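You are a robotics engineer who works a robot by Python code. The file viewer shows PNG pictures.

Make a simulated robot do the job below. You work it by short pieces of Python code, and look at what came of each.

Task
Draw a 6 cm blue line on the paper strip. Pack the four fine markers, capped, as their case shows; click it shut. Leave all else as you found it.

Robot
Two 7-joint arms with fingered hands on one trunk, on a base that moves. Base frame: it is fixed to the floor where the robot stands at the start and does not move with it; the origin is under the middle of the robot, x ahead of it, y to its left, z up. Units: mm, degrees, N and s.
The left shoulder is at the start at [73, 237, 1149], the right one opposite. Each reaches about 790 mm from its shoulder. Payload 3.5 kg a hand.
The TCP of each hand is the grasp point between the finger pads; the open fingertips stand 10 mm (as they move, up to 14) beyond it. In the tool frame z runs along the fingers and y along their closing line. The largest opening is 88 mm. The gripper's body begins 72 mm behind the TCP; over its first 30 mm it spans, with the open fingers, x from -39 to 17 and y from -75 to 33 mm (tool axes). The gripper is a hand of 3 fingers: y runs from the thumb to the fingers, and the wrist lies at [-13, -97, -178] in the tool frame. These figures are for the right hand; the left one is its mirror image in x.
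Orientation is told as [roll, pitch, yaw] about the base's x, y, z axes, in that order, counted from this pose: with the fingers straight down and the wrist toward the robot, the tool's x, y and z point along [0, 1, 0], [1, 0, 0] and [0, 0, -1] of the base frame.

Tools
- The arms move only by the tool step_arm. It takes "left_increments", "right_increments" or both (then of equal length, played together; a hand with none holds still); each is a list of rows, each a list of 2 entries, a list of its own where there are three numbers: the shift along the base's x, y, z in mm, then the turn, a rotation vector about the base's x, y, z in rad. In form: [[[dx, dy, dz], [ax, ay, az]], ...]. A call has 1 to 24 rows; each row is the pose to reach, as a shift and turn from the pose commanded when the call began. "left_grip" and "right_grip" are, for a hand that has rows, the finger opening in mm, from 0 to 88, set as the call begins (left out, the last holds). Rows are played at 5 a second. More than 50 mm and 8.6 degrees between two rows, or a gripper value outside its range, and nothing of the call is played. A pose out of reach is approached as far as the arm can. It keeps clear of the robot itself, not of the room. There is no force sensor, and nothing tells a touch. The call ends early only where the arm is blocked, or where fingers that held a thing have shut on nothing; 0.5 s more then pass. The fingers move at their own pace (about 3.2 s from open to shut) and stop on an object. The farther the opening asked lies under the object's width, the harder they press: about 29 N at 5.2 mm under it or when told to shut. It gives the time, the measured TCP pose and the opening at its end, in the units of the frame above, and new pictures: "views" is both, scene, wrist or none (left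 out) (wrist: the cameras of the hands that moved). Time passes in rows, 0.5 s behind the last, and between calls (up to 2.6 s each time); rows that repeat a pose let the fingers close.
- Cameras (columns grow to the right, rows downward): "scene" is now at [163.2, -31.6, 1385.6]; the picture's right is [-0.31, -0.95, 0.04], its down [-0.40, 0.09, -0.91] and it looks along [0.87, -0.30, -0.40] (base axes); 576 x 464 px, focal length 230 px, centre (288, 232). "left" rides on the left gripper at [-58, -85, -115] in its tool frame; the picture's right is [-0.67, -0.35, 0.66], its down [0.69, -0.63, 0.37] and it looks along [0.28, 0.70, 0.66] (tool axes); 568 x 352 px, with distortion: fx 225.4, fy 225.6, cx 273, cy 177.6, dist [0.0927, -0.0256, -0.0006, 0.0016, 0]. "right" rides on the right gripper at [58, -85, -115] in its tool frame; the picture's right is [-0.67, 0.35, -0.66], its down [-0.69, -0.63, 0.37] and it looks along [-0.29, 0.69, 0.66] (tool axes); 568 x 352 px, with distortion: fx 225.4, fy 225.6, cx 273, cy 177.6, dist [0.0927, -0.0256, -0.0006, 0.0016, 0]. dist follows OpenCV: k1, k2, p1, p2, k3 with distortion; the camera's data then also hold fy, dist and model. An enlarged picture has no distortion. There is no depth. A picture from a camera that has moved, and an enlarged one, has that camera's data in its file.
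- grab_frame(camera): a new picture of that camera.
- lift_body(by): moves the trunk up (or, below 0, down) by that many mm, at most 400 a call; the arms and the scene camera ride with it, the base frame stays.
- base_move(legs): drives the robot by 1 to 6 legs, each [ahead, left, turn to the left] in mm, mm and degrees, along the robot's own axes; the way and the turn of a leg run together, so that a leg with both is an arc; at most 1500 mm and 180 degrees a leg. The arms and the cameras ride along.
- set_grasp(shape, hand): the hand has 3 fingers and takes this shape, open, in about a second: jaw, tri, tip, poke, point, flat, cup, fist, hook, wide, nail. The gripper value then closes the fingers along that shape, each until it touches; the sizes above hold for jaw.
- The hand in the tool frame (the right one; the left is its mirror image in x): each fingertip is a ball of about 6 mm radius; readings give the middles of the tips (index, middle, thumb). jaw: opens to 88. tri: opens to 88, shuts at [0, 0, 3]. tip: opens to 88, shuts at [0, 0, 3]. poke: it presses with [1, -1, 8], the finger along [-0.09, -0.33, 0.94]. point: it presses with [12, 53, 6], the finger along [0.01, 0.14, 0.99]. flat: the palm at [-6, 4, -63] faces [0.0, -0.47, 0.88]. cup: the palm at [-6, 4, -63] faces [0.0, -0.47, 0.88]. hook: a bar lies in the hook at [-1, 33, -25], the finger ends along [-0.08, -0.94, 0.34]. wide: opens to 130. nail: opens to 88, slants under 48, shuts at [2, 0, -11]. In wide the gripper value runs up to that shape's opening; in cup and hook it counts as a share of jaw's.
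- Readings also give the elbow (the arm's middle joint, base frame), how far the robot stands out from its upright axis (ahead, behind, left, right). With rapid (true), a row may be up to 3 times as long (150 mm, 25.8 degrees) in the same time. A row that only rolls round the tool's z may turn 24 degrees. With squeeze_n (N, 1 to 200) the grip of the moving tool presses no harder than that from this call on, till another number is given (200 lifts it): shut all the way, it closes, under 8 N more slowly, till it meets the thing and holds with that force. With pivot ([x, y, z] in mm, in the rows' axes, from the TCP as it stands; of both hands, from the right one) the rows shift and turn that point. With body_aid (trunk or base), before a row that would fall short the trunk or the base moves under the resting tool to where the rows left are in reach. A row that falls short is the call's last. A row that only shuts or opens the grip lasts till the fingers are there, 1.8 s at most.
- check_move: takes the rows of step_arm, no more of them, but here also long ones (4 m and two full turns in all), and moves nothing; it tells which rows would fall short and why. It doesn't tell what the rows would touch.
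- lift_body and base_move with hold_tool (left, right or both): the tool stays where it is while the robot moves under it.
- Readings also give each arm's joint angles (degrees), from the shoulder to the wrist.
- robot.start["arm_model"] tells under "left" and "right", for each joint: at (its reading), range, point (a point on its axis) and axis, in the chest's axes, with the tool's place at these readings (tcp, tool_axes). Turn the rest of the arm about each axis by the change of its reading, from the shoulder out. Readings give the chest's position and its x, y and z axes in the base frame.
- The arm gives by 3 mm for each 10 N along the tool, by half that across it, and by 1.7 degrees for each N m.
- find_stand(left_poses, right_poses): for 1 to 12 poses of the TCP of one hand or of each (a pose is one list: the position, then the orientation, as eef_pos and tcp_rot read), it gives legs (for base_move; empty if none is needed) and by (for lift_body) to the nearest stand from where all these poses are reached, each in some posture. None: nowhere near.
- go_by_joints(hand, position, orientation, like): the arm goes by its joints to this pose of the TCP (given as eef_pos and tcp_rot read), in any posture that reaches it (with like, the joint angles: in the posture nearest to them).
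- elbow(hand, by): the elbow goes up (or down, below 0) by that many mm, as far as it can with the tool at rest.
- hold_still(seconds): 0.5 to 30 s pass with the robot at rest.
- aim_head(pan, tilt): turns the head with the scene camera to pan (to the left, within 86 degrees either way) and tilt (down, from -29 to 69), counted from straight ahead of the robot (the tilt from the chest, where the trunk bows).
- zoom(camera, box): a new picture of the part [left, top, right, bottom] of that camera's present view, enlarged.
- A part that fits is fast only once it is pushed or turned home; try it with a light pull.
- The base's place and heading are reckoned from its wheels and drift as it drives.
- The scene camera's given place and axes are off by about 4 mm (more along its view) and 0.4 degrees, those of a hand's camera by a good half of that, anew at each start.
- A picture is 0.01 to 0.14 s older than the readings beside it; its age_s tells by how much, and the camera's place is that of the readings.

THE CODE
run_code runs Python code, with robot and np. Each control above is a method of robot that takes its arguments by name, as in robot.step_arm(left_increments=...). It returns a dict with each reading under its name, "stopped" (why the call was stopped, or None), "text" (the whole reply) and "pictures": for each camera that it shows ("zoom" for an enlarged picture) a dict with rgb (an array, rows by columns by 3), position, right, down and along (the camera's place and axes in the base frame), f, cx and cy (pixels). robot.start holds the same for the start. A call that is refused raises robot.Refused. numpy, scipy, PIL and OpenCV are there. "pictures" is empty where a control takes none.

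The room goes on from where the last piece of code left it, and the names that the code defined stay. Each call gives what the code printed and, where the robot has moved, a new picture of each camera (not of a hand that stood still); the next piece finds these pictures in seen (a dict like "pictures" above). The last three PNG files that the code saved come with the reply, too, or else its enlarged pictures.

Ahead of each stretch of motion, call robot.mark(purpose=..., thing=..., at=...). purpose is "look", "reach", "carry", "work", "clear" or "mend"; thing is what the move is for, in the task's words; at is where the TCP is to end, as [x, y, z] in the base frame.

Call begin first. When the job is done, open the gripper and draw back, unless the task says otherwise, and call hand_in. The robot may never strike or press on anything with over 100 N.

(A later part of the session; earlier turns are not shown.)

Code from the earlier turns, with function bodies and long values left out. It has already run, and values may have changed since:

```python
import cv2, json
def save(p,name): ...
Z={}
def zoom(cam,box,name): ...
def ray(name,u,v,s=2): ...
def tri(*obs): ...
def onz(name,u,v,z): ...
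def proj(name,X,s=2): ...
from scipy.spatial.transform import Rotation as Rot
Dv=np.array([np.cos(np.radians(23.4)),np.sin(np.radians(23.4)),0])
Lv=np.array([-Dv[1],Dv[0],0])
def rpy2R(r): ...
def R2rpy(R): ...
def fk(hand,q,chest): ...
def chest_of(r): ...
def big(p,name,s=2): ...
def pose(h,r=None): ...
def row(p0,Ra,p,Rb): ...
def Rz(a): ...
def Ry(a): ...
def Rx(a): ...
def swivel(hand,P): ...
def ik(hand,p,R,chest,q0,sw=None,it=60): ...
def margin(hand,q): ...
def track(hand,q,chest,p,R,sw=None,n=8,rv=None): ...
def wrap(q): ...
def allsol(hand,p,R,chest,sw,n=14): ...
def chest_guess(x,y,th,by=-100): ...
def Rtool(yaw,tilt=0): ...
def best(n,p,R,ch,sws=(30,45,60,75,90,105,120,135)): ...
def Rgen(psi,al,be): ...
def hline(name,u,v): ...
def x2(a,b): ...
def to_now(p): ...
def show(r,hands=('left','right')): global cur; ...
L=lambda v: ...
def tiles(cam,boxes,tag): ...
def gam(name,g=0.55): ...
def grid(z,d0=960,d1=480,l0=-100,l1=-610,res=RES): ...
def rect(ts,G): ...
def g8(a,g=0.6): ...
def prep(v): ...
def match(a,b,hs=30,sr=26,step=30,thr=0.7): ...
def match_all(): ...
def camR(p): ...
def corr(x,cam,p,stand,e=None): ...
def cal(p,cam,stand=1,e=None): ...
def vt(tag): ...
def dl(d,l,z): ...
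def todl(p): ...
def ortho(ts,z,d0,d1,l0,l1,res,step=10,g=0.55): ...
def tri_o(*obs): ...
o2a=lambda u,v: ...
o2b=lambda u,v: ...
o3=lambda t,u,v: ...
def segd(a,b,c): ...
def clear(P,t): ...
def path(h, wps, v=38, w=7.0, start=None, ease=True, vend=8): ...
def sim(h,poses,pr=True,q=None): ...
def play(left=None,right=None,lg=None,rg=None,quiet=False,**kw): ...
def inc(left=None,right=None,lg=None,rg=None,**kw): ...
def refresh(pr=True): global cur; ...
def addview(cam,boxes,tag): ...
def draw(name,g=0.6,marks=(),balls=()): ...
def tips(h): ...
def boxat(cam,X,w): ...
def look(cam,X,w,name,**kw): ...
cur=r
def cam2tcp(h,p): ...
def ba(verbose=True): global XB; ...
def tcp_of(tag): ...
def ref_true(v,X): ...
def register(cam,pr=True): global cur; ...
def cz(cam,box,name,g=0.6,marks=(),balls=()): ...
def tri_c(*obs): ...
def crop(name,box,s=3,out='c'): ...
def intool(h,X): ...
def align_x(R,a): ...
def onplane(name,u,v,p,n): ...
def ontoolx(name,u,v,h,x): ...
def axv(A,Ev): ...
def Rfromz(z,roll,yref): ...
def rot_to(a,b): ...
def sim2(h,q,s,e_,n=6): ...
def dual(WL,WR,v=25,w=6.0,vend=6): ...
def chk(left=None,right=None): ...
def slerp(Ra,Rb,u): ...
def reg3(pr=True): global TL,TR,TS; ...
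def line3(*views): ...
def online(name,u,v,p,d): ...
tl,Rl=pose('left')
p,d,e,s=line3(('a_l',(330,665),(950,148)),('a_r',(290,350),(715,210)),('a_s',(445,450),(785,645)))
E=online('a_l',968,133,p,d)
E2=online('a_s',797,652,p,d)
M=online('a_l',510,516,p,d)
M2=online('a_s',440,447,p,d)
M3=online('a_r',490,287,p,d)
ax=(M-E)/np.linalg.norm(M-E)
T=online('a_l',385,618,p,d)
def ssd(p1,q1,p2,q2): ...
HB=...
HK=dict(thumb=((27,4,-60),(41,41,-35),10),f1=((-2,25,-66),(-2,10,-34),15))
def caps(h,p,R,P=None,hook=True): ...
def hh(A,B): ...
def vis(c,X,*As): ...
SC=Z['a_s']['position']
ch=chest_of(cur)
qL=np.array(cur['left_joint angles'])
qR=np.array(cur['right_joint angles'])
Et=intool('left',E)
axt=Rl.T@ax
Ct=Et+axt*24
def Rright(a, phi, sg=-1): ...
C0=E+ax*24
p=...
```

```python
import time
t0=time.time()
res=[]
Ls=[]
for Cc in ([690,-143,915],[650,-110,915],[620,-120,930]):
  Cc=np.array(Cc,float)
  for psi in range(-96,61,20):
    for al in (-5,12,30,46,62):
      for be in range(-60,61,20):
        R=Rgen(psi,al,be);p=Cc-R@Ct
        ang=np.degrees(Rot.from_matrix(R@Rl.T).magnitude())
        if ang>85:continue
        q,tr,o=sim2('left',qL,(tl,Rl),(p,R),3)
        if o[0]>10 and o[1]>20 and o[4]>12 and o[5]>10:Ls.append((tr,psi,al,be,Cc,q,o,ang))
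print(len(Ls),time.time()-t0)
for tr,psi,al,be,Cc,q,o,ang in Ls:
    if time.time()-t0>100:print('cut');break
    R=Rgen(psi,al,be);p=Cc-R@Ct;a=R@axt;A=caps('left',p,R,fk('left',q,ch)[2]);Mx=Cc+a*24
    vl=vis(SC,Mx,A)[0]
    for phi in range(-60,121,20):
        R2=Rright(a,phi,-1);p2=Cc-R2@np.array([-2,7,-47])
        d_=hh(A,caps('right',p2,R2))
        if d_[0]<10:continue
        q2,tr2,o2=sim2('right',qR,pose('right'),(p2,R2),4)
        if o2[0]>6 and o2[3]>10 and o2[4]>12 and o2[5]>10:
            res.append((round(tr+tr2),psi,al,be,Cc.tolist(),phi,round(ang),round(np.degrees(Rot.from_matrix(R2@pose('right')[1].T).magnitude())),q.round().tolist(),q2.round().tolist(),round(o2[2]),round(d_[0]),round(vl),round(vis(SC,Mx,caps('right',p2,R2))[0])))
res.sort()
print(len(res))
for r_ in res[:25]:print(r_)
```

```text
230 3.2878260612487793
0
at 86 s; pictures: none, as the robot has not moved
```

```python
FT=np.array([0,0.594,0.804]);FP=np.array([-13,0,-47.])
tr_,Rr=pose('right')
Rg=Rright(ax,55,-1);hole=np.array([0,17,-42.])
pg=E+ax*(-34)-Rg@hole      # tool x=0 at s=-34
f0=Rr@FT;f1=Rg@FT;c0=tr_+Rr@FP;c1=pg+Rg@FP
Rsw=rot_to(f0,f1);rv=Rot.from_matrix((Rsw@Rr).T@Rg).as_rotvec();roll=np.degrees(rv@FT/np.linalg.norm(FT));print(f0,f1,c0,c1,roll)
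FJ=dict(f1=((-2,25,-66),(-2,28,-25),17),f2=((-2,28,-25),(-2,0,3),15),th=((5,-30,-60),(0,-20,-20),11),th2=((0,-20,-20),(0,0,3),9))
FH=dict(f1=((-2,25,-66),(-2,52,-35),17),f2=((-2,52,-35),(-2,45,-15),16),f3=((-2,45,-15),(-2,10,-15),16),th=((27,4,-60),(41,41,-35),10))
def sm(u,a,b): x=np.clip((u-a)/(b-a),0,1);return x*x*(3-2*x)
def P1(u,rl):
    R=cv2.Rodrigues(Rot.from_matrix(Rsw).as_rotvec()*(0.35*sm(u,0,0.3)+0.65*sm(u,0.45,1)))[0]@Rr@cv2.Rodrigues(FT/np.linalg.norm(FT)*np.radians(rl)*np.clip((u-0.04)/0.96,0,1))[0]
    b=sm(u,-0.03,0.15)-sm(0,-0.03,0.15);b=b*(1-sm(u,0.68,1))
    c=c0+(c1-c0)*u+b*np.array([-22,-46,-2.])+np.array([8,-6,0])*np.sin(np.pi*min(u/0.15,1))
    return c-R@FP,R
A=caps('left',tl,Rl,fk('left',qL,ch)[2])
for rl in (roll,roll-360*np.sign(roll)):
    print('roll',rl);q=qR.copy()
    for u in np.linspace(0,1,21):
        p,R=P1(u,rl);q,e,P=ik('right',p,R,ch,q);B=caps('right',p,R,P,False)
        F={k:(p+R@np.array(a,float),p+R@np.array(b,float),r) for k,(a,b,r) in (FJ if u<0.4 else FH).items()};B.update(F)
        wall=min(min(a@Lv,b@Lv)-r for a,b,r in B.values())+625;low=min(min(a[2],b[2])-r for k,(a,b,r) in B.items() if max(a@Dv,b@Dv)+r>485)
        m=hh({'m':(E,E+ax*143,5)},B);d_=hh(A,B)
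        print(round(u,2),q.round(),round(swivel('right',P)),'wall',round(wall),'low',round(low),'mk',round(m[0]),m[2],'hh',round(d_[0]),d_[1:])
```

```text
[0.5 0.8 0.2] [ 0.6  0.6 -0.5] [ 683.2 -176.5  874.9] [ 677.9 -179.6  886.7] 91.39421341820594
roll 91.39421341820594
0.0 [ 48.   9. -24.  84. 129. -55. 108.] 23 wall 45 low 787 mk 1 f2 hh 18 ('thumb', 'f2')
0.05 [ 48.  12. -23.  84. 131. -56. 110.] 25 wall 26 low 791 mk 13 f2 hh 29 ('thumb', 'f2')
0.1 [ 48.  17. -24.  87. 131. -55. 117.] 30 wall 12 low 818 mk 24 f2 hh 46 ('thumb', 'f2')
0.15 [ 48.  22. -27.  92. 128. -51. 126.] 36 wall 13 low 824 mk 24 f2 hh 53 ('thumb', 'f2')
0.2 [ 50.  26. -31.  94. 124. -47. 135.] 41 wall 13 low 825 mk 25 f2 hh 53 ('thumb', 'f2')
0.25 [ 52.  29. -34.  95. 122. -45. 143.] 45 wall 12 low 826 mk 26 f2 hh 54 ('thumb', 'f2')
0.3 [ 53.  30. -36.  96. 121. -43. 149.] 48 wall 12 low 826 mk 27 f2 hh 56 ('thumb', 'f2')
0.35 [ 54.  31. -36.  96. 122. -42. 153.] 49 wall 12 low 827 mk 28 f2 hh 57 ('thumb', 'f2')
0.4 [ 54.  32. -37.  96. 123. -41. 157.] 50 wall 12 low 819 mk 26 f3 hh 74 ('thumb', 'f3')
0.45 [ 55.  33. -38.  96. 124. -40. 161.] 51 wall 13 low 816 mk 26 f3 hh 74 ('thumb', 'f3')
0.5 [ 56.  34. -40.  97. 125. -39. 166.] 53 wall 14 low 814 mk 25 f3 hh 75 ('thumb', 'f3')
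0.55 [ 58.  36. -42.  97. 124. -37. 173.] 57 wall 13 low 812 mk 26 f3 hh 77 ('thumb', 'f3')
0.6 [ 61.  39. -46.  99. 122. -34. 181.] 61 wall 5 low 809 mk 28 f3 hh 79 ('thumb', 'f3')
0.65 [ 65.  42. -51. 100. 119. -31. 191.] 67 wall -3 low 807 mk 30 f3 hh 81 ('thumb', 'f3')
0.7 [ 70.  45. -57. 101. 115. -29. 201.] 73 wall -11 low 805 mk 32 f3 hh 84 ('thumb', 'f3')
0.75 [ 76.  47. -63. 102. 111. -26. 214.] 80 wall -16 low 805 mk 31 f3 hh 83 ('thumb', 'f3')
0.8 [ 83.  48. -70. 103. 105. -24. 228.] 86 wall -18 low 805 mk 28 f3 hh 80 ('thumb', 'f3')
0.85 [ 90.  47. -76. 103. 100. -23. 241.] 91 wall -19 low 806 mk 25 f3 hh 76 ('thumb', 'f3')
0.9 [ 94.  46. -80. 102.  96. -23. 253.] 95 wall -17 low 807 mk 23 f3 hh 73 ('thumb', 'f3')
0.95 [ 97.  45. -82. 102.  94. -24. 263.] 96 wall -15 low 809 mk 18 palm hh 70 ('thumb', 'f3')
1.0 [ 98.  44. -83. 101.  94. -24. 269.] 97 wall -14 low 811 mk 14 palm hh 70 ('thumb', 'f3')
roll -268.60578658179406
0.0 [ 48.   9. -24.  84. 129. -55. 108.] 23 wall 45 low 787 mk 1 f2 hh 18 ('thumb', 'f2')
0.05 [ 48.  11. -22.  84. 130. -57. 107.] 24 wall 28 low 791 mk 12 f2 hh 29 ('thumb', 'f2')
0.1 [ 47.  13. -20.  87. 127. -59.  98.] 24 wall 25 low 818 mk 17 f2 hh 45 ('thumb', 'f2')
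0.15 [ 46.  15. -20.  91. 120. -59.  91.] 25 wall 30 low 825 mk 14 f2 hh 54 ('thumb', 'f2')
0.2 [ 46.  16. -19.  93. 115. -60.  83.] 25 wall 31 low 833 mk 8 f2 hh 57 ('thumb', 'f2')
0.25 [ 46.  15. -19.  95. 110. -62.  74.] 25 wall 32 low 839 mk 5 f2 hh 61 ('thumb', 'f2')
0.3 [ 46.  15. -18.  95. 108. -64.  63.] 23 wall 33 low 841 mk 6 f2 hh 66 ('thumb', 'f2')
0.35 [ 46.  13. -16.  95. 107. -66.  49.] 21 wall 33 low 842 mk 8 f2 hh 66 ('thumb', 'f1')
0.4 [ 45.  12. -15.  96. 107. -68.  36.] 19 wall 33 low 842 mk 12 f3 hh 50 ('thumb', 'th')
0.45 [ 45.  10. -14.  96. 106. -69.  22.] 17 wall 33 low 843 mk 10 f3 hh 49 ('thumb', 'f2')
0.5 [ 45.   9. -13.  96. 105. -71.  10.] 16 wall 33 low 844 mk 8 f3 hh 47 ('thumb', 'f2')
0.55 [ 45.   9. -12.  97. 103. -73.  -1.] 15 wall 34 low 847 mk 4 f3 hh 46 ('thumb', 'f1')
0.6 [ 46.   9. -12.  98. 101. -75. -12.] 16 wall 36 low 852 mk 0 f2 hh 45 ('thumb', 'f1')
0.65 [ 46.  10. -13.  99.  98. -77. -21.] 17 wall 38 low 848 mk -2 f2 hh 47 ('thumb', 'f1')
0.7 [ 48.  11. -14. 100.  95. -79. -30.] 18 wall 41 low 845 mk -3 f2 hh 51 ('thumb', 'f1')
0.75 [ 49.  12. -15. 101.  92. -81. -39.] 20 wall 48 low 842 mk -7 f1 hh 55 ('thumb', 'f1')
0.8 [ 52.  12. -17. 101.  89. -83. -48.] 22 wall 57 low 840 mk -6 f1 hh 60 ('thumb', 'f1')
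0.85 [ 54.  12. -20. 101.  87. -85. -58.] 24 wall 68 low 833 mk 2 f1 hh 66 ('thumb', 'f1')
0.9 [ 56.  12. -22. 101.  85. -86. -68.] 26 wall 78 low 823 mk 8 f1 hh 71 ('thumb', 'palm')
0.95 [ 58.  12. -24. 100.  84. -87. -80.] 27 wall 79 low 815 mk 12 f1 hh 72 ('thumb', 'palm')
1.0 [ 59.  13. -25. 100.  84. -87. -92.] 28 wall 77 low 811 mk 14 palm hh 70 ('thumb', 'f3')
at 86 s; pictures: none, as the robot has not moved
```

```python
rl=roll-360
def P1(u):
    R=cv2.Rodrigues(Rot.from_matrix(Rsw).as_rotvec()*(0.35*sm(u,0,0.3)+0.65*sm(u,0.3,0.95)))[0]@Rr@cv2.Rodrigues(FT/np.linalg.norm(FT)*np.radians(rl)*np.clip((u-0.03)/0.97,0,1))[0]
    b=sm(u,-0.02,0.17)-sm(0,-0.02,0.17);b=b*(1-sm(u,0.76,1))
    c=c0+(c1-c0)*u+b*np.array([-34,-58,-12.])+np.array([8,-6,0])*np.sin(np.pi*min(u/0.15,1))
    return c-R@FP,R
q=qR.copy()
for u in np.linspace(0,1,26):
    p,R=P1(u);q,e,P=ik('right',p,R,ch,q);B=caps('right',p,R,P,False)
    F={k:(p+R@np.array(a,float),p+R@np.array(b,float),r) for k,(a,b,r) in (FJ if u<0.46 else FH).items()};B.update(F)
    wall=min((min(a@Lv,b@Lv)-r+625,k) for k,(a,b,r) in B.items());low=min(min(a[2],b[2])-r for k,(a,b,r) in B.items() if max(a@Dv,b@Dv)+r>485)
    m=hh({'m':(E,E+ax*143,5)},B);d_=hh(A,B)
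    print(round(u,2),q.round(),round(swivel('right',P)),'wall',round(wall[0]),wall[1],'low',round(low),'mk',round(m[0]),m[2],'hh',round(d_[0]),d_[1:])
W1=path('right',[P1(u) for u in np.linspace(0,0.48,25)[1:]],v=30,w=8.2,vend=15)
W2=path('right',[P1(u) for u in np.linspace(0.48,1,27)[1:]],v=30,w=8.2,start=W1[-1],vend=12)
print(len(W1),len(W2));chk(right=W1)
```

```text
0.0 [ 48.   9. -24.  84. 129. -55. 108.] 23 wall 45 cam low 787 mk 1 f2 hh 18 ('thumb', 'f2')
0.04 [ 48.  11. -23.  84. 130. -57. 106.] 23 wall 32 cam low 787 mk 9 f2 hh 27 ('thumb', 'f2')
0.08 [ 46.  12. -20.  85. 128. -59.  99.] 23 wall 25 cam low 810 mk 14 f2 hh 45 ('thumb', 'f2')
0.12 [ 45.  15. -19.  89. 125. -61.  93.] 24 wall 24 fore low 813 mk 22 f2 hh 64 ('thumb', 'f2')
0.16 [ 43.  16. -18.  93. 121. -62.  87.] 25 wall 23 fore low 827 mk 27 f2 hh 76 ('thumb', 'f2')
0.2 [ 43.  16. -18.  94. 117. -63.  80.] 25 wall 24 fore low 833 mk 25 f2 hh 78 ('thumb', 'f2')
0.24 [ 43.  16. -17.  96. 113. -64.  73.] 24 wall 25 fore low 839 mk 24 f2 hh 81 ('thumb', 'f2')
0.28 [ 43.  16. -16.  96. 111. -66.  64.] 23 wall 25 wrist low 845 mk 26 f2 hh 85 ('thumb', 'f2')
0.32 [ 43.  15. -15.  96. 110. -67.  54.] 22 wall 25 wrist low 849 mk 28 f2 hh 87 ('thumb', 'f1')
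0.36 [ 43.  14. -14.  97. 109. -69.  45.] 20 wall 26 wrist low 850 mk 30 f2 hh 86 ('thumb', 'f1')
0.4 [ 43.  13. -13.  97. 107. -70.  35.] 19 wall 26 wrist low 851 mk 33 f2 hh 85 ('thumb', 'f1')
0.44 [ 43.  13. -13.  98. 105. -72.  27.] 19 wall 27 wrist low 844 mk 35 f2 hh 85 ('thumb', 'f1')
0.48 [ 44.  13. -13.  99. 103. -73.  18.] 19 wall 28 wrist low 850 mk 22 f2 hh 68 ('thumb', 'th')
0.52 [ 44.  13. -13. 100. 101. -75.  10.] 19 wall 30 wrist low 846 mk 20 f2 hh 68 ('thumb', 'f1')
0.56 [ 45.  13. -13. 101.  99. -77.   3.] 20 wall 31 wrist low 842 mk 19 f2 hh 66 ('thumb', 'f1')
0.6 [ 46.  14. -14. 102.  97. -78.  -5.] 20 wall 33 wrist low 838 mk 18 f2 hh 66 ('thumb', 'f1')
0.64 [ 46.  15. -14. 102.  96. -80. -13.] 22 wall 36 wrist low 835 mk 17 f1 hh 68 ('thumb', 'f1')
0.68 [ 47.  15. -15. 103.  94. -82. -21.] 23 wall 38 wrist low 832 mk 16 f1 hh 72 ('thumb', 'f1')
0.72 [ 48.  16. -16. 104.  93. -84. -29.] 24 wall 40 wrist low 830 mk 17 f1 hh 77 ('thumb', 'f1')
0.76 [ 49.  17. -17. 104.  92. -85. -37.] 25 wall 43 wrist low 829 mk 21 f1 hh 83 ('thumb', 'f1')
0.8 [ 51.  17. -18. 104.  91. -87. -45.] 26 wall 48 wrist low 829 mk 22 f1 hh 86 ('thumb', 'f1')
0.84 [ 53.  16. -20. 104.  89. -88. -54.] 27 wall 57 wrist low 826 mk 19 f1 hh 85 ('thumb', 'f1')
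0.88 [ 55.  15. -21. 103.  87. -88. -62.] 27 wall 67 wrist low 820 mk 17 f1 hh 83 ('thumb', 'f1')
0.92 [ 57.  14. -23. 101.  85. -88. -72.] 28 wall 74 elb low 816 mk 16 f1 hh 79 ('thumb', 'palm')
0.96 [ 58.  13. -24. 100.  84. -88. -82.] 28 wall 77 elb low 813 mk 15 palm hh 74 ('cam', 'wrist')
1.0 [ 59.  13. -25. 100.  84. -87. -92.] 29 wall 77 elb low 811 mk 14 palm hh 70 ('thumb', 'f3')
18 20
['every row is in reach']
at 86 s; pictures: scene
```

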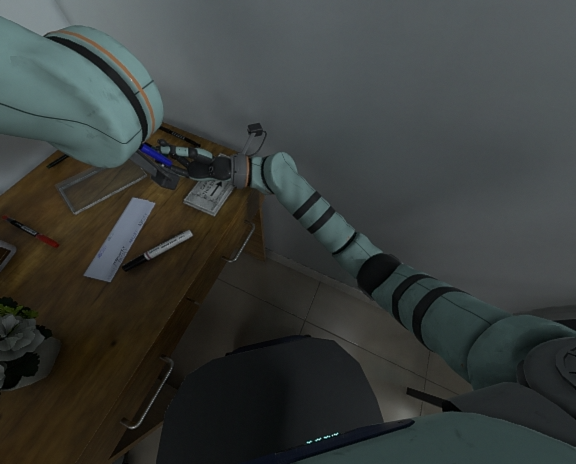

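```python
robot.mark(purpose='mend',thing='cap of the blue marker',at=L(W2[-1][0]))
r=play(right=W1)
if r['stopped'] is None:
    r=robot.set_grasp(shape='hook',hand='right');show(r,['right'])
    W2=path('right',[P1(u) for u in np.linspace(0.48,1,27)[1:]],v=30,w=8.2,vend=12)
    r=play(right=W2,rg=48)
reg3()
look('scene',E,110,'a_s');look('left',E,220,'a_l');look('right',E,200,'a_r')
```

```text
t 90.3 stopped: None
  right [648.8, -188.5, 855.2] [56.1, -26.3, 9.3] w 0.0 q [44.1, 13.5, -13.6, 99.5, 102.8, -72.6, 19.2] elb [286.4, -350.3, 771.3] l -435 sw 20 tips [[8.9, 0.7, 3.2], [-9.3, 0.7, 2.8], [-0.4, 0.3, -0.7]]
  chest [241.6, -9.1, 1035.6] [0.8225, -0.4892, -0.2901] base [191.7, 20.7, -30.8] [564.0, 264.0, 402.0, 334.0]
["right joints allow a turn about the tool's z of: [150.0, -90.0]"]
t 91.9 stopped: None
  right [648.8, -188.3, 855.1] [56.1, -26.2, 9.2] w 40.1 q [44.1, 13.5, -13.6, 99.5, 102.9, -72.6, 19.2] elb [286.4, -350.3, 771.3] l -435 sw 20 tips [[7.8, 29.9, -11.1], [-8.7, 34.4, -5.6], [39.9, 41.2, -35.7]]
  chest [241.6, -9.1, 1035.6] [0.8225, -0.4892, -0.2901] base [191.7, 20.7, -30.8] [570.0, 264.0, 402.0, 334.0]
t 96.3 stopped: None
  right [718.4, -180.8, 859.2] [-65.9, 23.9, 107.7] w 21.4 q [59.5, 13.4, -25.5, 100.8, 83.8, -87.2, -90.5] elb [353.2, -359.3, 821.4] l -470 sw 30 tips [[5.9, 11.1, -26.1], [-8.3, 11.9, -23.2], [42.3, 40.2, -34.9]]
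  chest [242.1, -9.0, 1035.1] [0.8223, -0.4891, -0.2909] base [191.7, 20.7, -30.8] [564.0, 264.0, 403.0, 312.0]
["right joints allow a turn about the tool's z of: [80.0, -70.0]"]
left reg n 1013 e [-0.57  1.43 -0.16  0.05  0.01 -0.07] res 0.05
  tcp [729.8 -72.6 952.2] dl [ 640.9 -356.5  952.2] [ 46.4  -1.2 -36.4]
right reg n 887 e [-2.54  0.36 -0.48  0.14  0.06 -0.07] res 0.05
  tcp [ 715.2 -178.8  859.1] dl [ 585.3 -448.1  859.1] [-65.8  23.6 107.6]
scene reg n 1092 e [-0.61  0.51 -0.08 -0.01 -0.02 -0.03] res 0.04
at 96 s; pictures: scene, right, a_s.png, a_l.png, a_r.png
```

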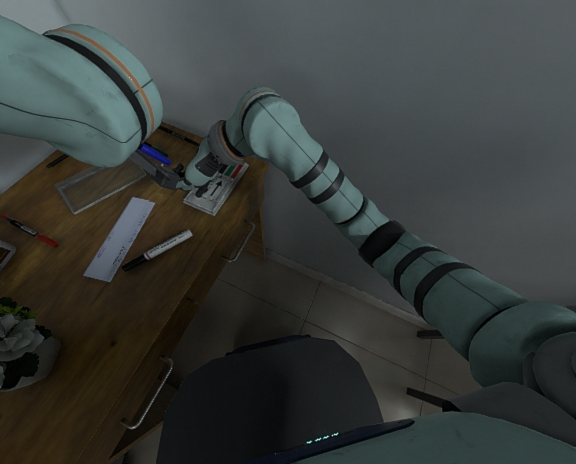

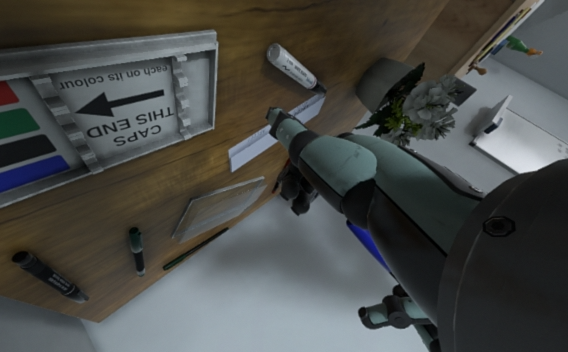

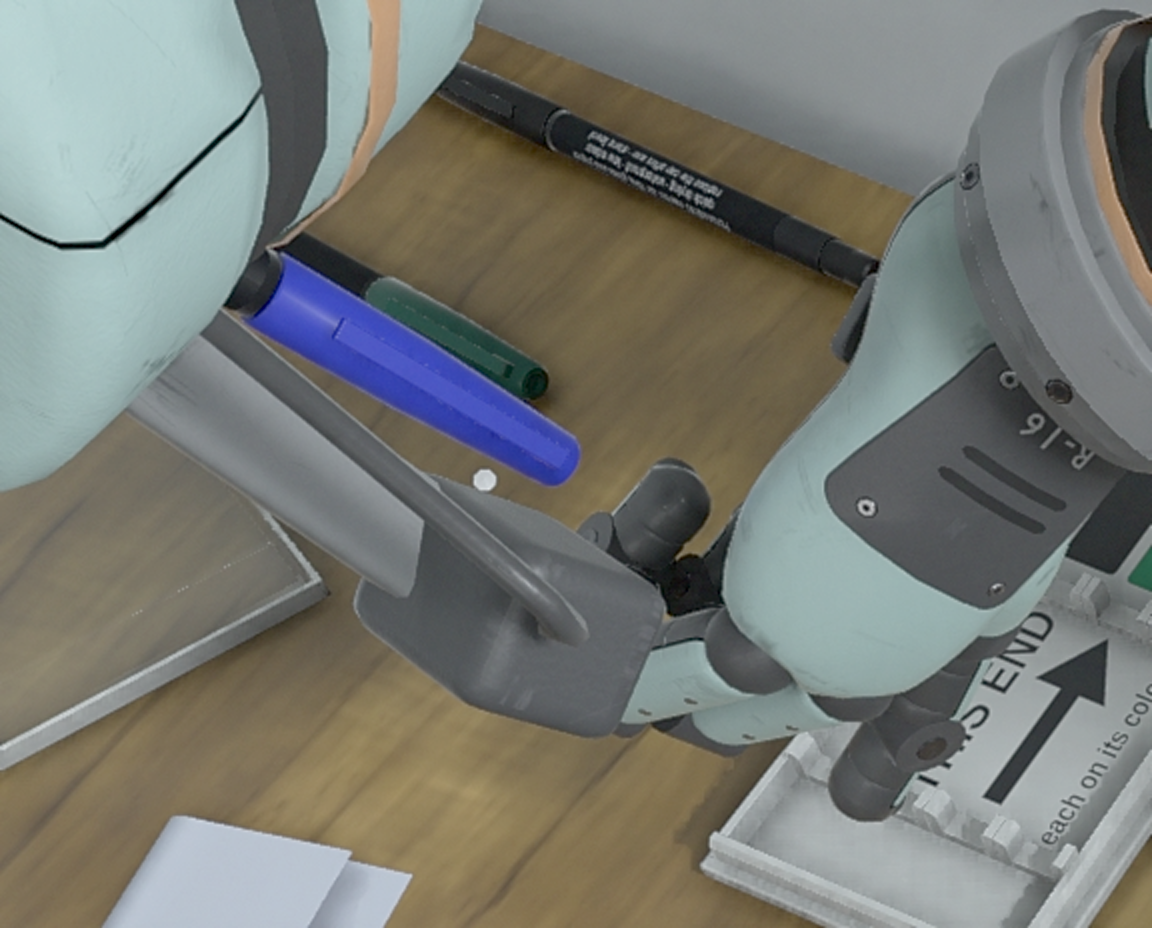

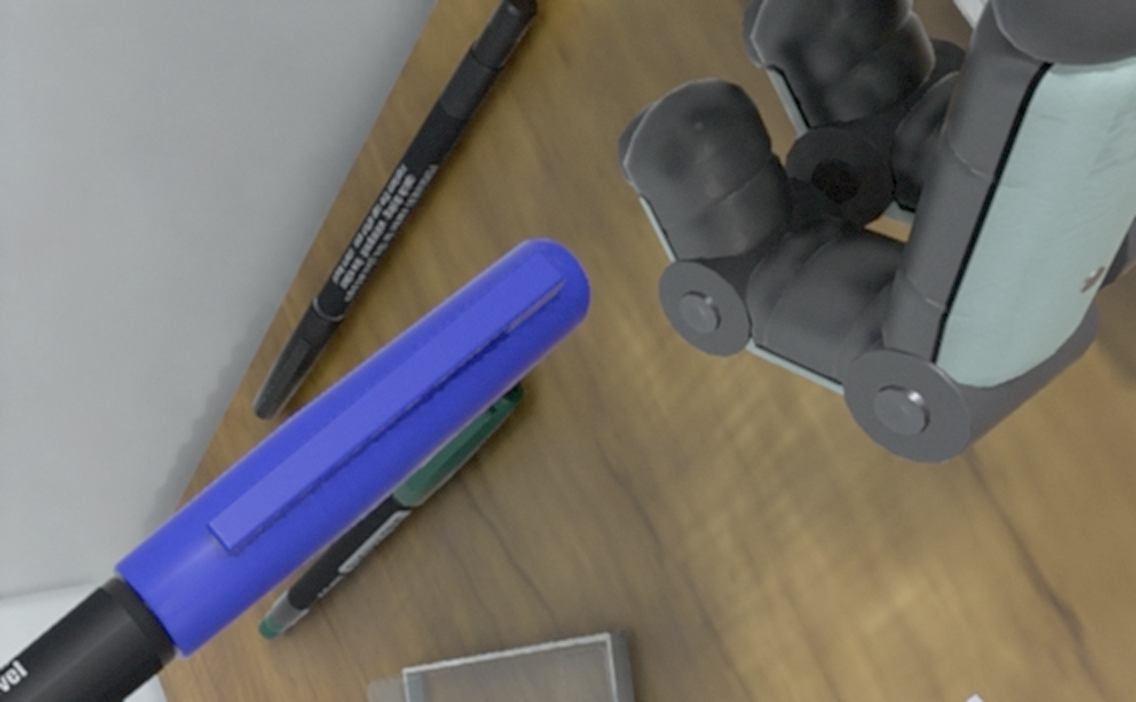

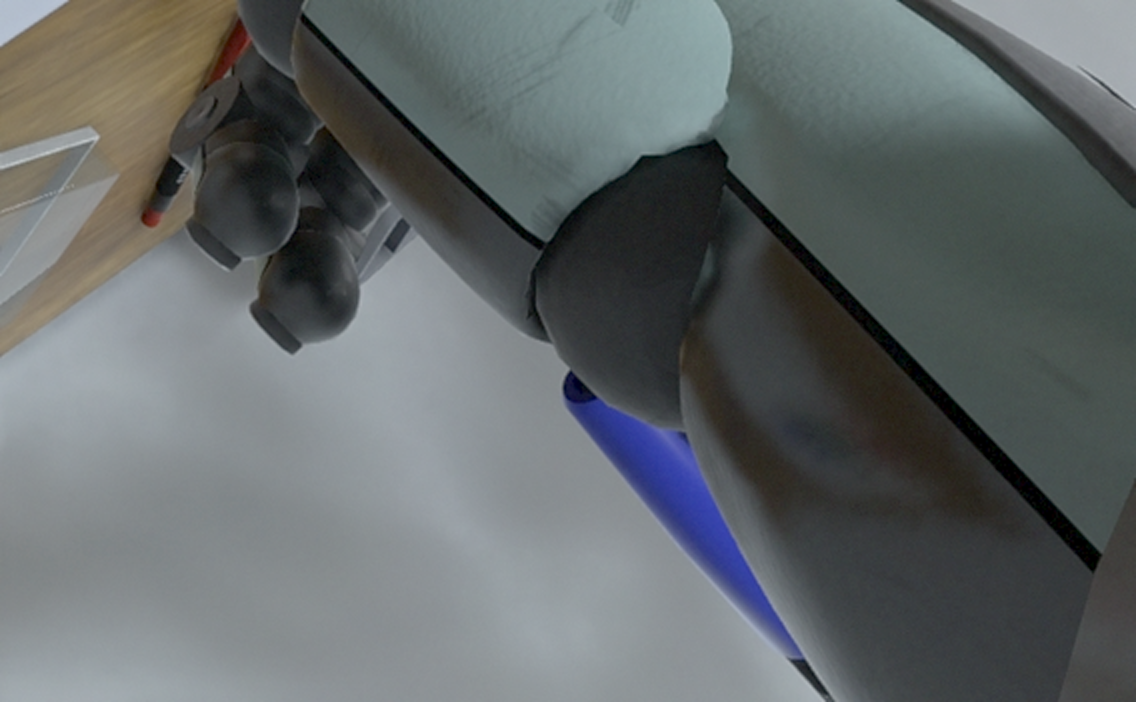

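```python
for x in (-15,-16,-17):print(x,'PIP',ontoolx('a_l',903,408,'right',x),'DIP',ontoolx('a_l',701,312,'right',x+1))
p,d,e,s=line3(('a_l',(150,613),(555,275)),('a_r',(583,385),(815,625)),('a_s',(268,288),(562,461)))
print(e,s)
E=online('a_l',572,260,p,d);E3=online('a_r',583,385,p,d);M=online('a_l',153,611,p,d);ax=(M-E)/np.linalg.norm(M-E)
for n,x in dict(E=E,E3=E3,M=M).items():print(n,x,intool('left',x),intool('right',x))
print(ax.round(3).tolist())
print(tri(('a_l',568,264),('a_r',583,385),('a_s',570,466)))
print(tri(('a_l',701,312),('a_s',600,535)),intool('right',tri(('a_l',701,312),('a_s',600,535))[0]))
look('left',tips('right')[1],200,'b_l',balls=[(t,6) for t in tips('right')])
```

```text
-15 PIP [-15.   45.6 -29.7] DIP [-14.   25.3 -15. ]
-16 PIP [-16.   45.5 -31.2] DIP [-15.   25.4 -16.7]
-17 PIP [-17.   45.3 -32.7] DIP [-16.   25.5 -18.4]
[-0.6  0.1  0.6] [1.6 0.8 0. ]
E [ 684.4 -153.9  895.2] [-105.1   10.4  -27.4] [-33.3  15.8 -38.8]
E3 [ 685.2 -152.6  897.7] [-102.3   10.3  -28. ] [-36.2  15.8 -38.9]
M [ 696.8 -131.2  936.9] [-57.2   7.8 -37.6] [-82.4  15.6 -40.3]
[0.252, 0.464, 0.849]
(array([ 684. , -153.5,  897. ]), array([0.5, 0.9, 0.5]))
(array([ 713.5, -156.2,  850.4]), array([0.6, 0.6])) [-2.9 23.7  4.4]
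at 96 s; pictures: b_l.png
```

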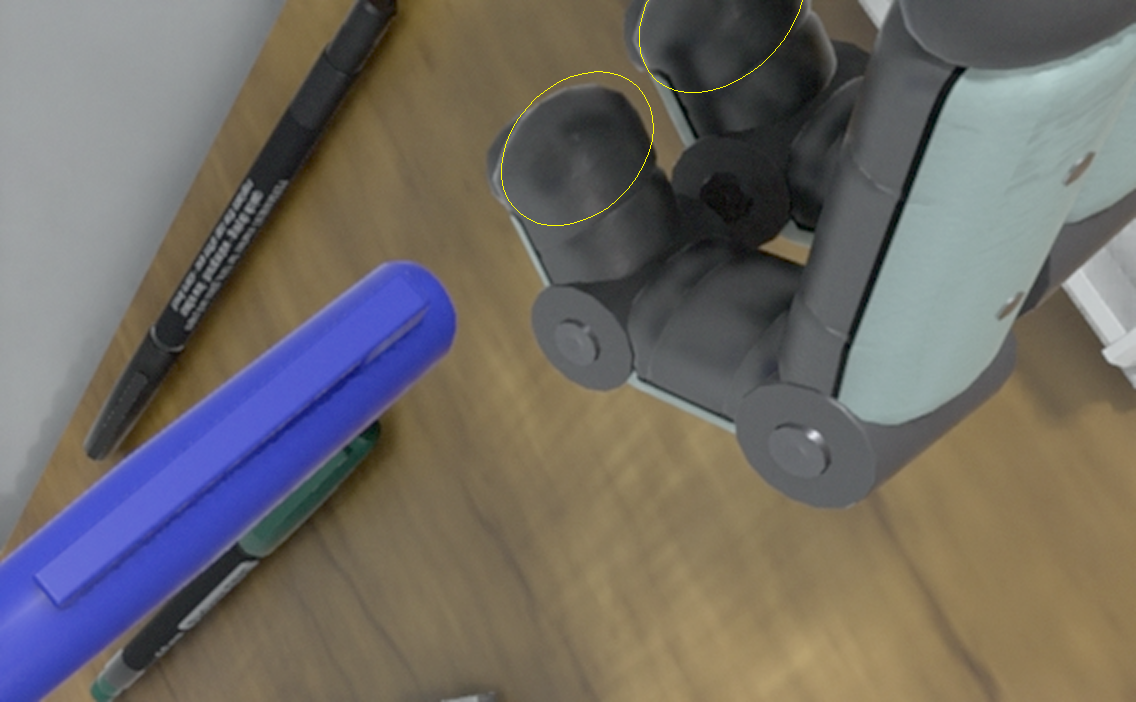

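```python
ax=np.array([0.262,0.467,0.845]);ax/=np.linalg.norm(ax);E=np.array([683.9,-154.1,895.6])
tr_,Rr=pose('right')
at_=-np.array([0.996,0.02,0.09]);at_/=np.linalg.norm(at_)
Rg=rot_to(Rr@at_,ax)@Rr
pA=E+ax*(-14)-Rr@np.array([-1.5,19.5,-39.5])
pB=E+ax*28-Rr@np.array([-1.5,19.5,-39.5])
pC=E+ax*28-Rg@np.array([-1.5,7.8,-47.0])
robot.mark(purpose='reach',thing='cap of the blue marker',at=L(pC))
W=path('right',[(pA,Rr),(pB,Rr)],v=14,vend=5);sim('right',W)
r=play(right=W)
reg3()
look('left',E+ax*25,220,'a_l',marks=[E,E+ax*48.5],balls=[(t,6) for t in tips('right')]);look('scene',E+ax*25,100,'a_s',marks=[E,E+ax*48.5]);look('right',E+ax*25,160,'a_r',marks=[E,E+ax*48.5])
print(intool('right',E),intool('right',E+ax*48.5))
```

```text
sim 7 rows; end q [ 68.  11. -26.  98.  85. -90. -84.] sw 31.0 min margin/obst/sw/wall [ 34. 272.  30.  75.]
t 98.1 stopped: None
  right [732.5, -155.3, 910.8] [-65.9, 23.6, 107.4] w 21.4 q [69.6, 14.0, -28.7, 98.2, 85.5, -86.2, -82.8] elb [387.9, -364.7, 869.4] l -489 sw 36 tips [[5.9, 11.1, -26.1], [-8.3, 11.9, -23.2], [42.3, 40.2, -34.9]]
  chest [241.9, -8.9, 1036.0] [0.8226, -0.4893, -0.2898] base [191.7, 20.7, -30.8] [564.0, 264.0, 402.0, 308.0]
["right joints allow a turn about the tool's z of: [80.0, -40.0]"]
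left reg n 838 e [-0.65  1.56 -0.14  0.05  0.   -0.08] res 0.04
  tcp [729.7 -72.5 952.3] dl [ 640.9 -356.4  952.3] [ 46.4  -1.3 -36.4]
right reg n 1427 e [-0.94  0.59  0.19  0.05  0.01 -0.08] res 0.04
  tcp [ 731.6 -154.   910.8] dl [ 610.3 -431.9  910.8] [-65.8  23.6 107.5]
scene reg n 1199 e [-0.58  0.42 -0.31 -0.01 -0.   -0.02] res 0.04
[ 26.2  19.1 -38.1] [-22.3  19.  -39.2]
at 98 s; pictures: scene, right, a_l.png, a_s.png, a_r.png
```

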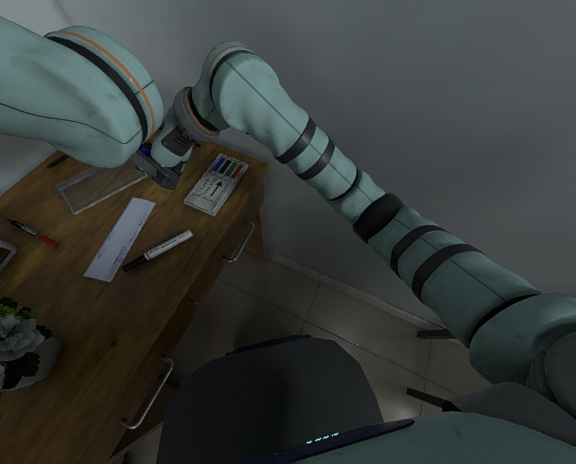

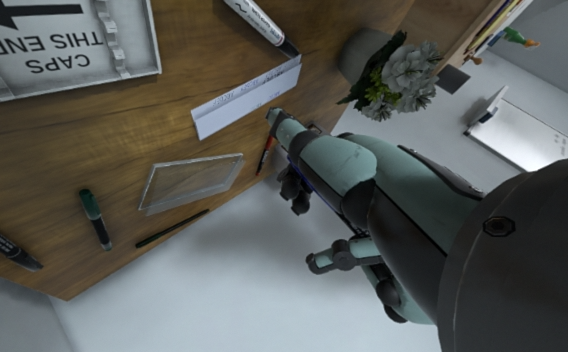

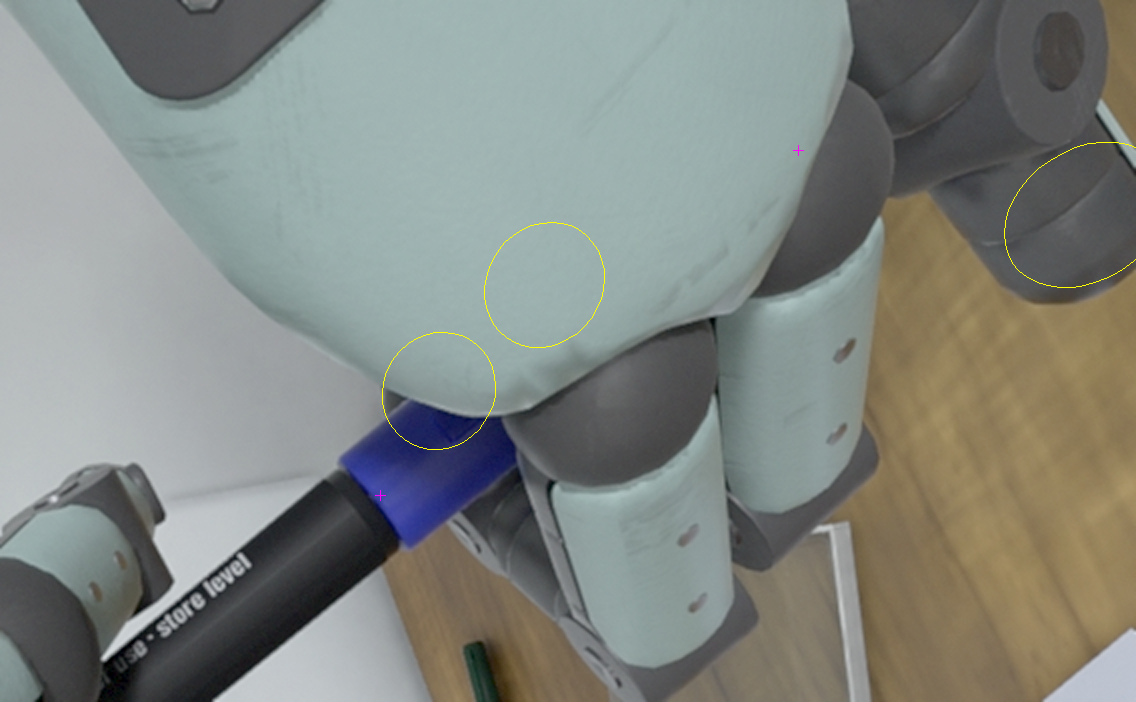

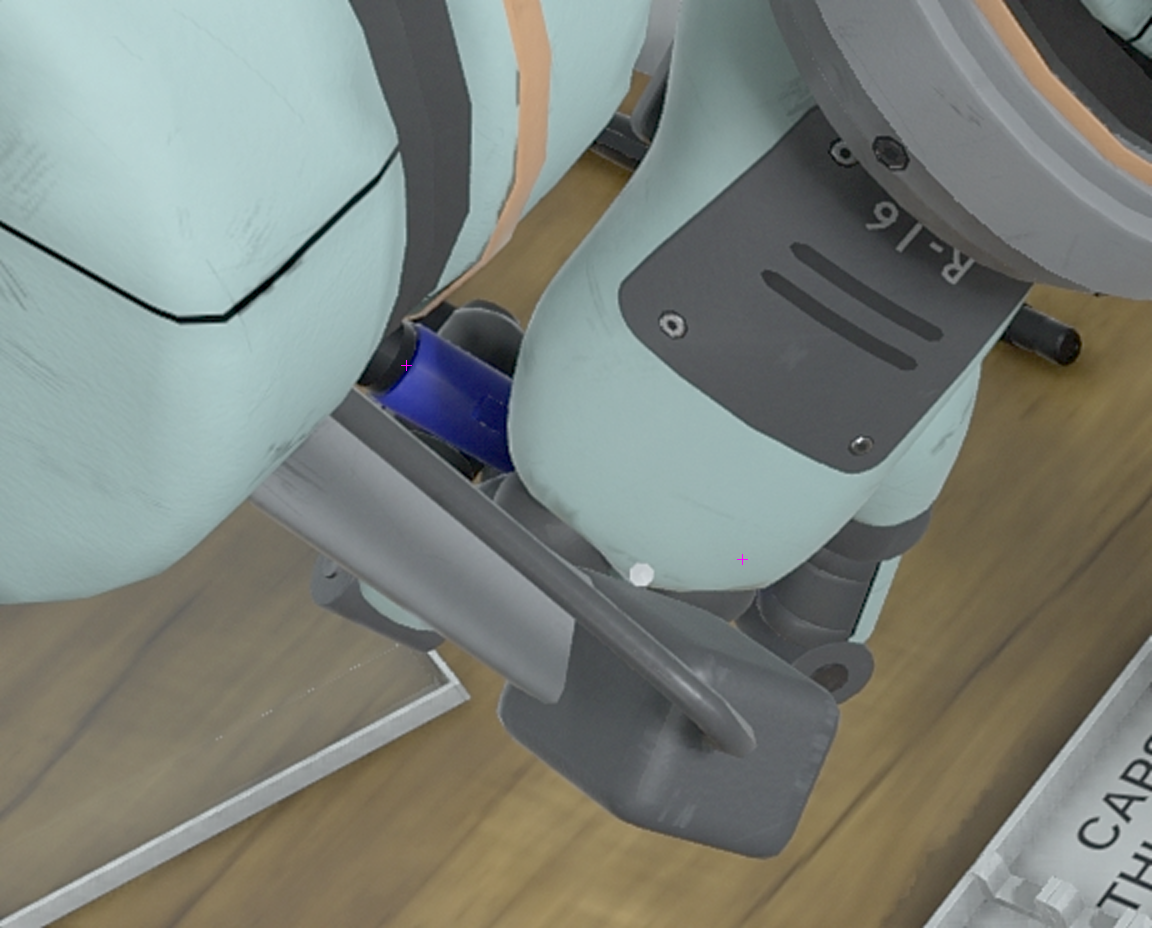

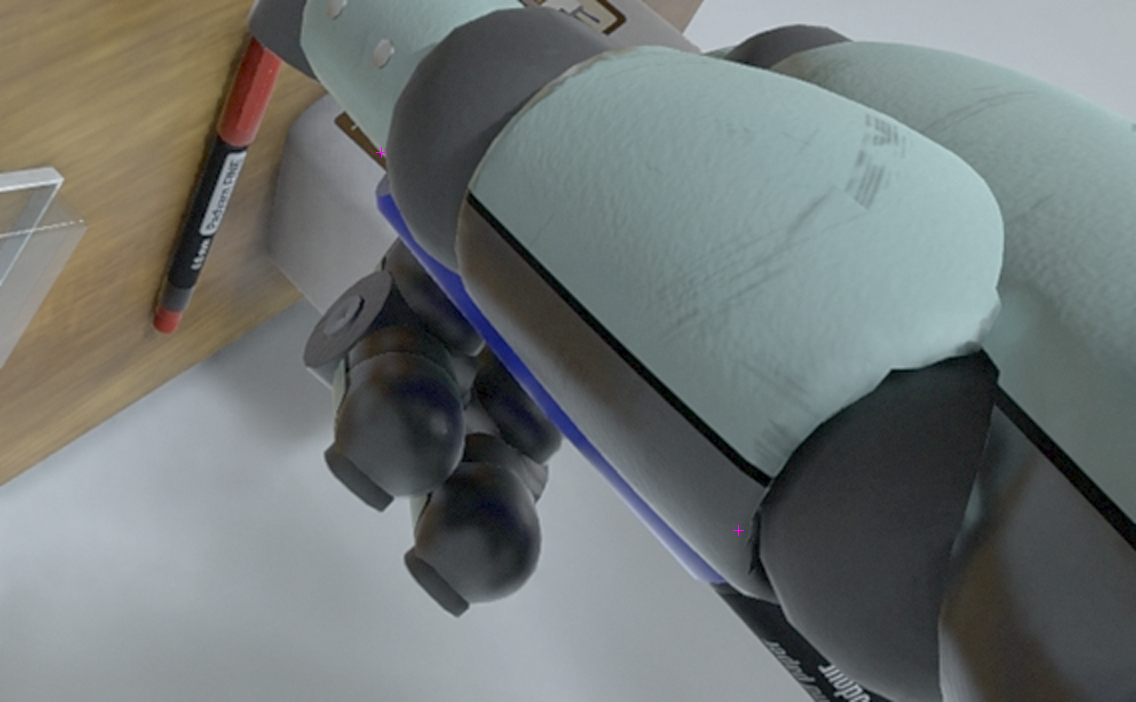

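```python
p0,R0_=pose('right')
pC=E+ax*28.5-Rg@np.array([-1.5,7.8,-47.0])
rv=Rot.from_matrix(Rg@R0_.T).as_rotvec()
W=[(p0+(pC-p0)*u,cv2.Rodrigues(rv*u)[0]@R0_) for u in [0.16,0.3,0.44,0.57,0.7,0.82,0.92,1,1,1,1]]
r=play(right=W,rg=0,squeeze_n=200);show(r,['left'])
reg3()
look('left',E+ax*55,220,'a_l',marks=[E,E+ax*48.5]);look('scene',E+ax*25,100,'a_s',marks=[E,E+ax*48.5]);look('right',E+ax*25,160,'a_r',marks=[E,E+ax*48.5])
print(intool('right',E),intool('right',E+ax*48.5))
```

```text
t 100.7 stopped: None
  right [740.1, -145.6, 901.0] [-62.1, 24.6, 108.2] w 0.1 q [71.7, 12.9, -31.0, 95.5, 84.7, -87.6, -79.9] elb [399.3, -360.8, 875.0] l -490 sw 37 tips [[6.6, 1.8, -51.1], [-8.1, 0.5, -52.3], [41.8, 41.2, -34.4]]
  chest [241.9, -8.8, 1036.0] [0.8226, -0.4893, -0.2897] base [191.7, 20.7, -30.8] [564.0, 264.0, 403.0, 304.0]
["right joints allow a turn about the tool's z of: [80.0, -30.0]"]
t 100.7 stopped: None
  left [730.0, -75.5, 952.1] [46.3, -1.3, -36.4] w 0.0 q [139.5, 55.2, -111.5, 125.7, 107.3, -118.6, 113.8] elb [656.7, 128.3, 1221.4] l -143 sw 127 tips [[-6.4, -0.1, -55.1], [9.6, -2.6, -57.1], [-33.5, 44.0, -36.8]]
  chest [241.9, -8.8, 1036.0] [0.8226, -0.4893, -0.2897] base [191.7, 20.7, -30.8] [564.0, 264.0, 403.0, 304.0]
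["right joints allow a turn about the tool's z of: [80.0, -30.0]"]
left reg n 781 e [-0.48  1.56 -0.01  0.04  0.   -0.08] res 0.04
  tcp [729.8 -72.5 952.5] dl [ 641.  -356.4  952.5] [ 46.3  -1.3 -36.4]
right reg n 1442 e [-2.37  1.05 -1.56  0.02  0.03 -0.04] res 0.05
  tcp [ 736.7 -144.7  900.9] dl [ 618.7 -425.4  900.9] [-62.1  24.6 108.2]
scene reg n 1214 e [-0.48  0.44  0.03 -0.01 -0.02 -0.02] res 0.04
[ 26.3   9.1 -46.2] [-22.    8.  -50.1]
at 101 s; pictures: scene, right, a_l.png, a_s.png, a_r.png
```

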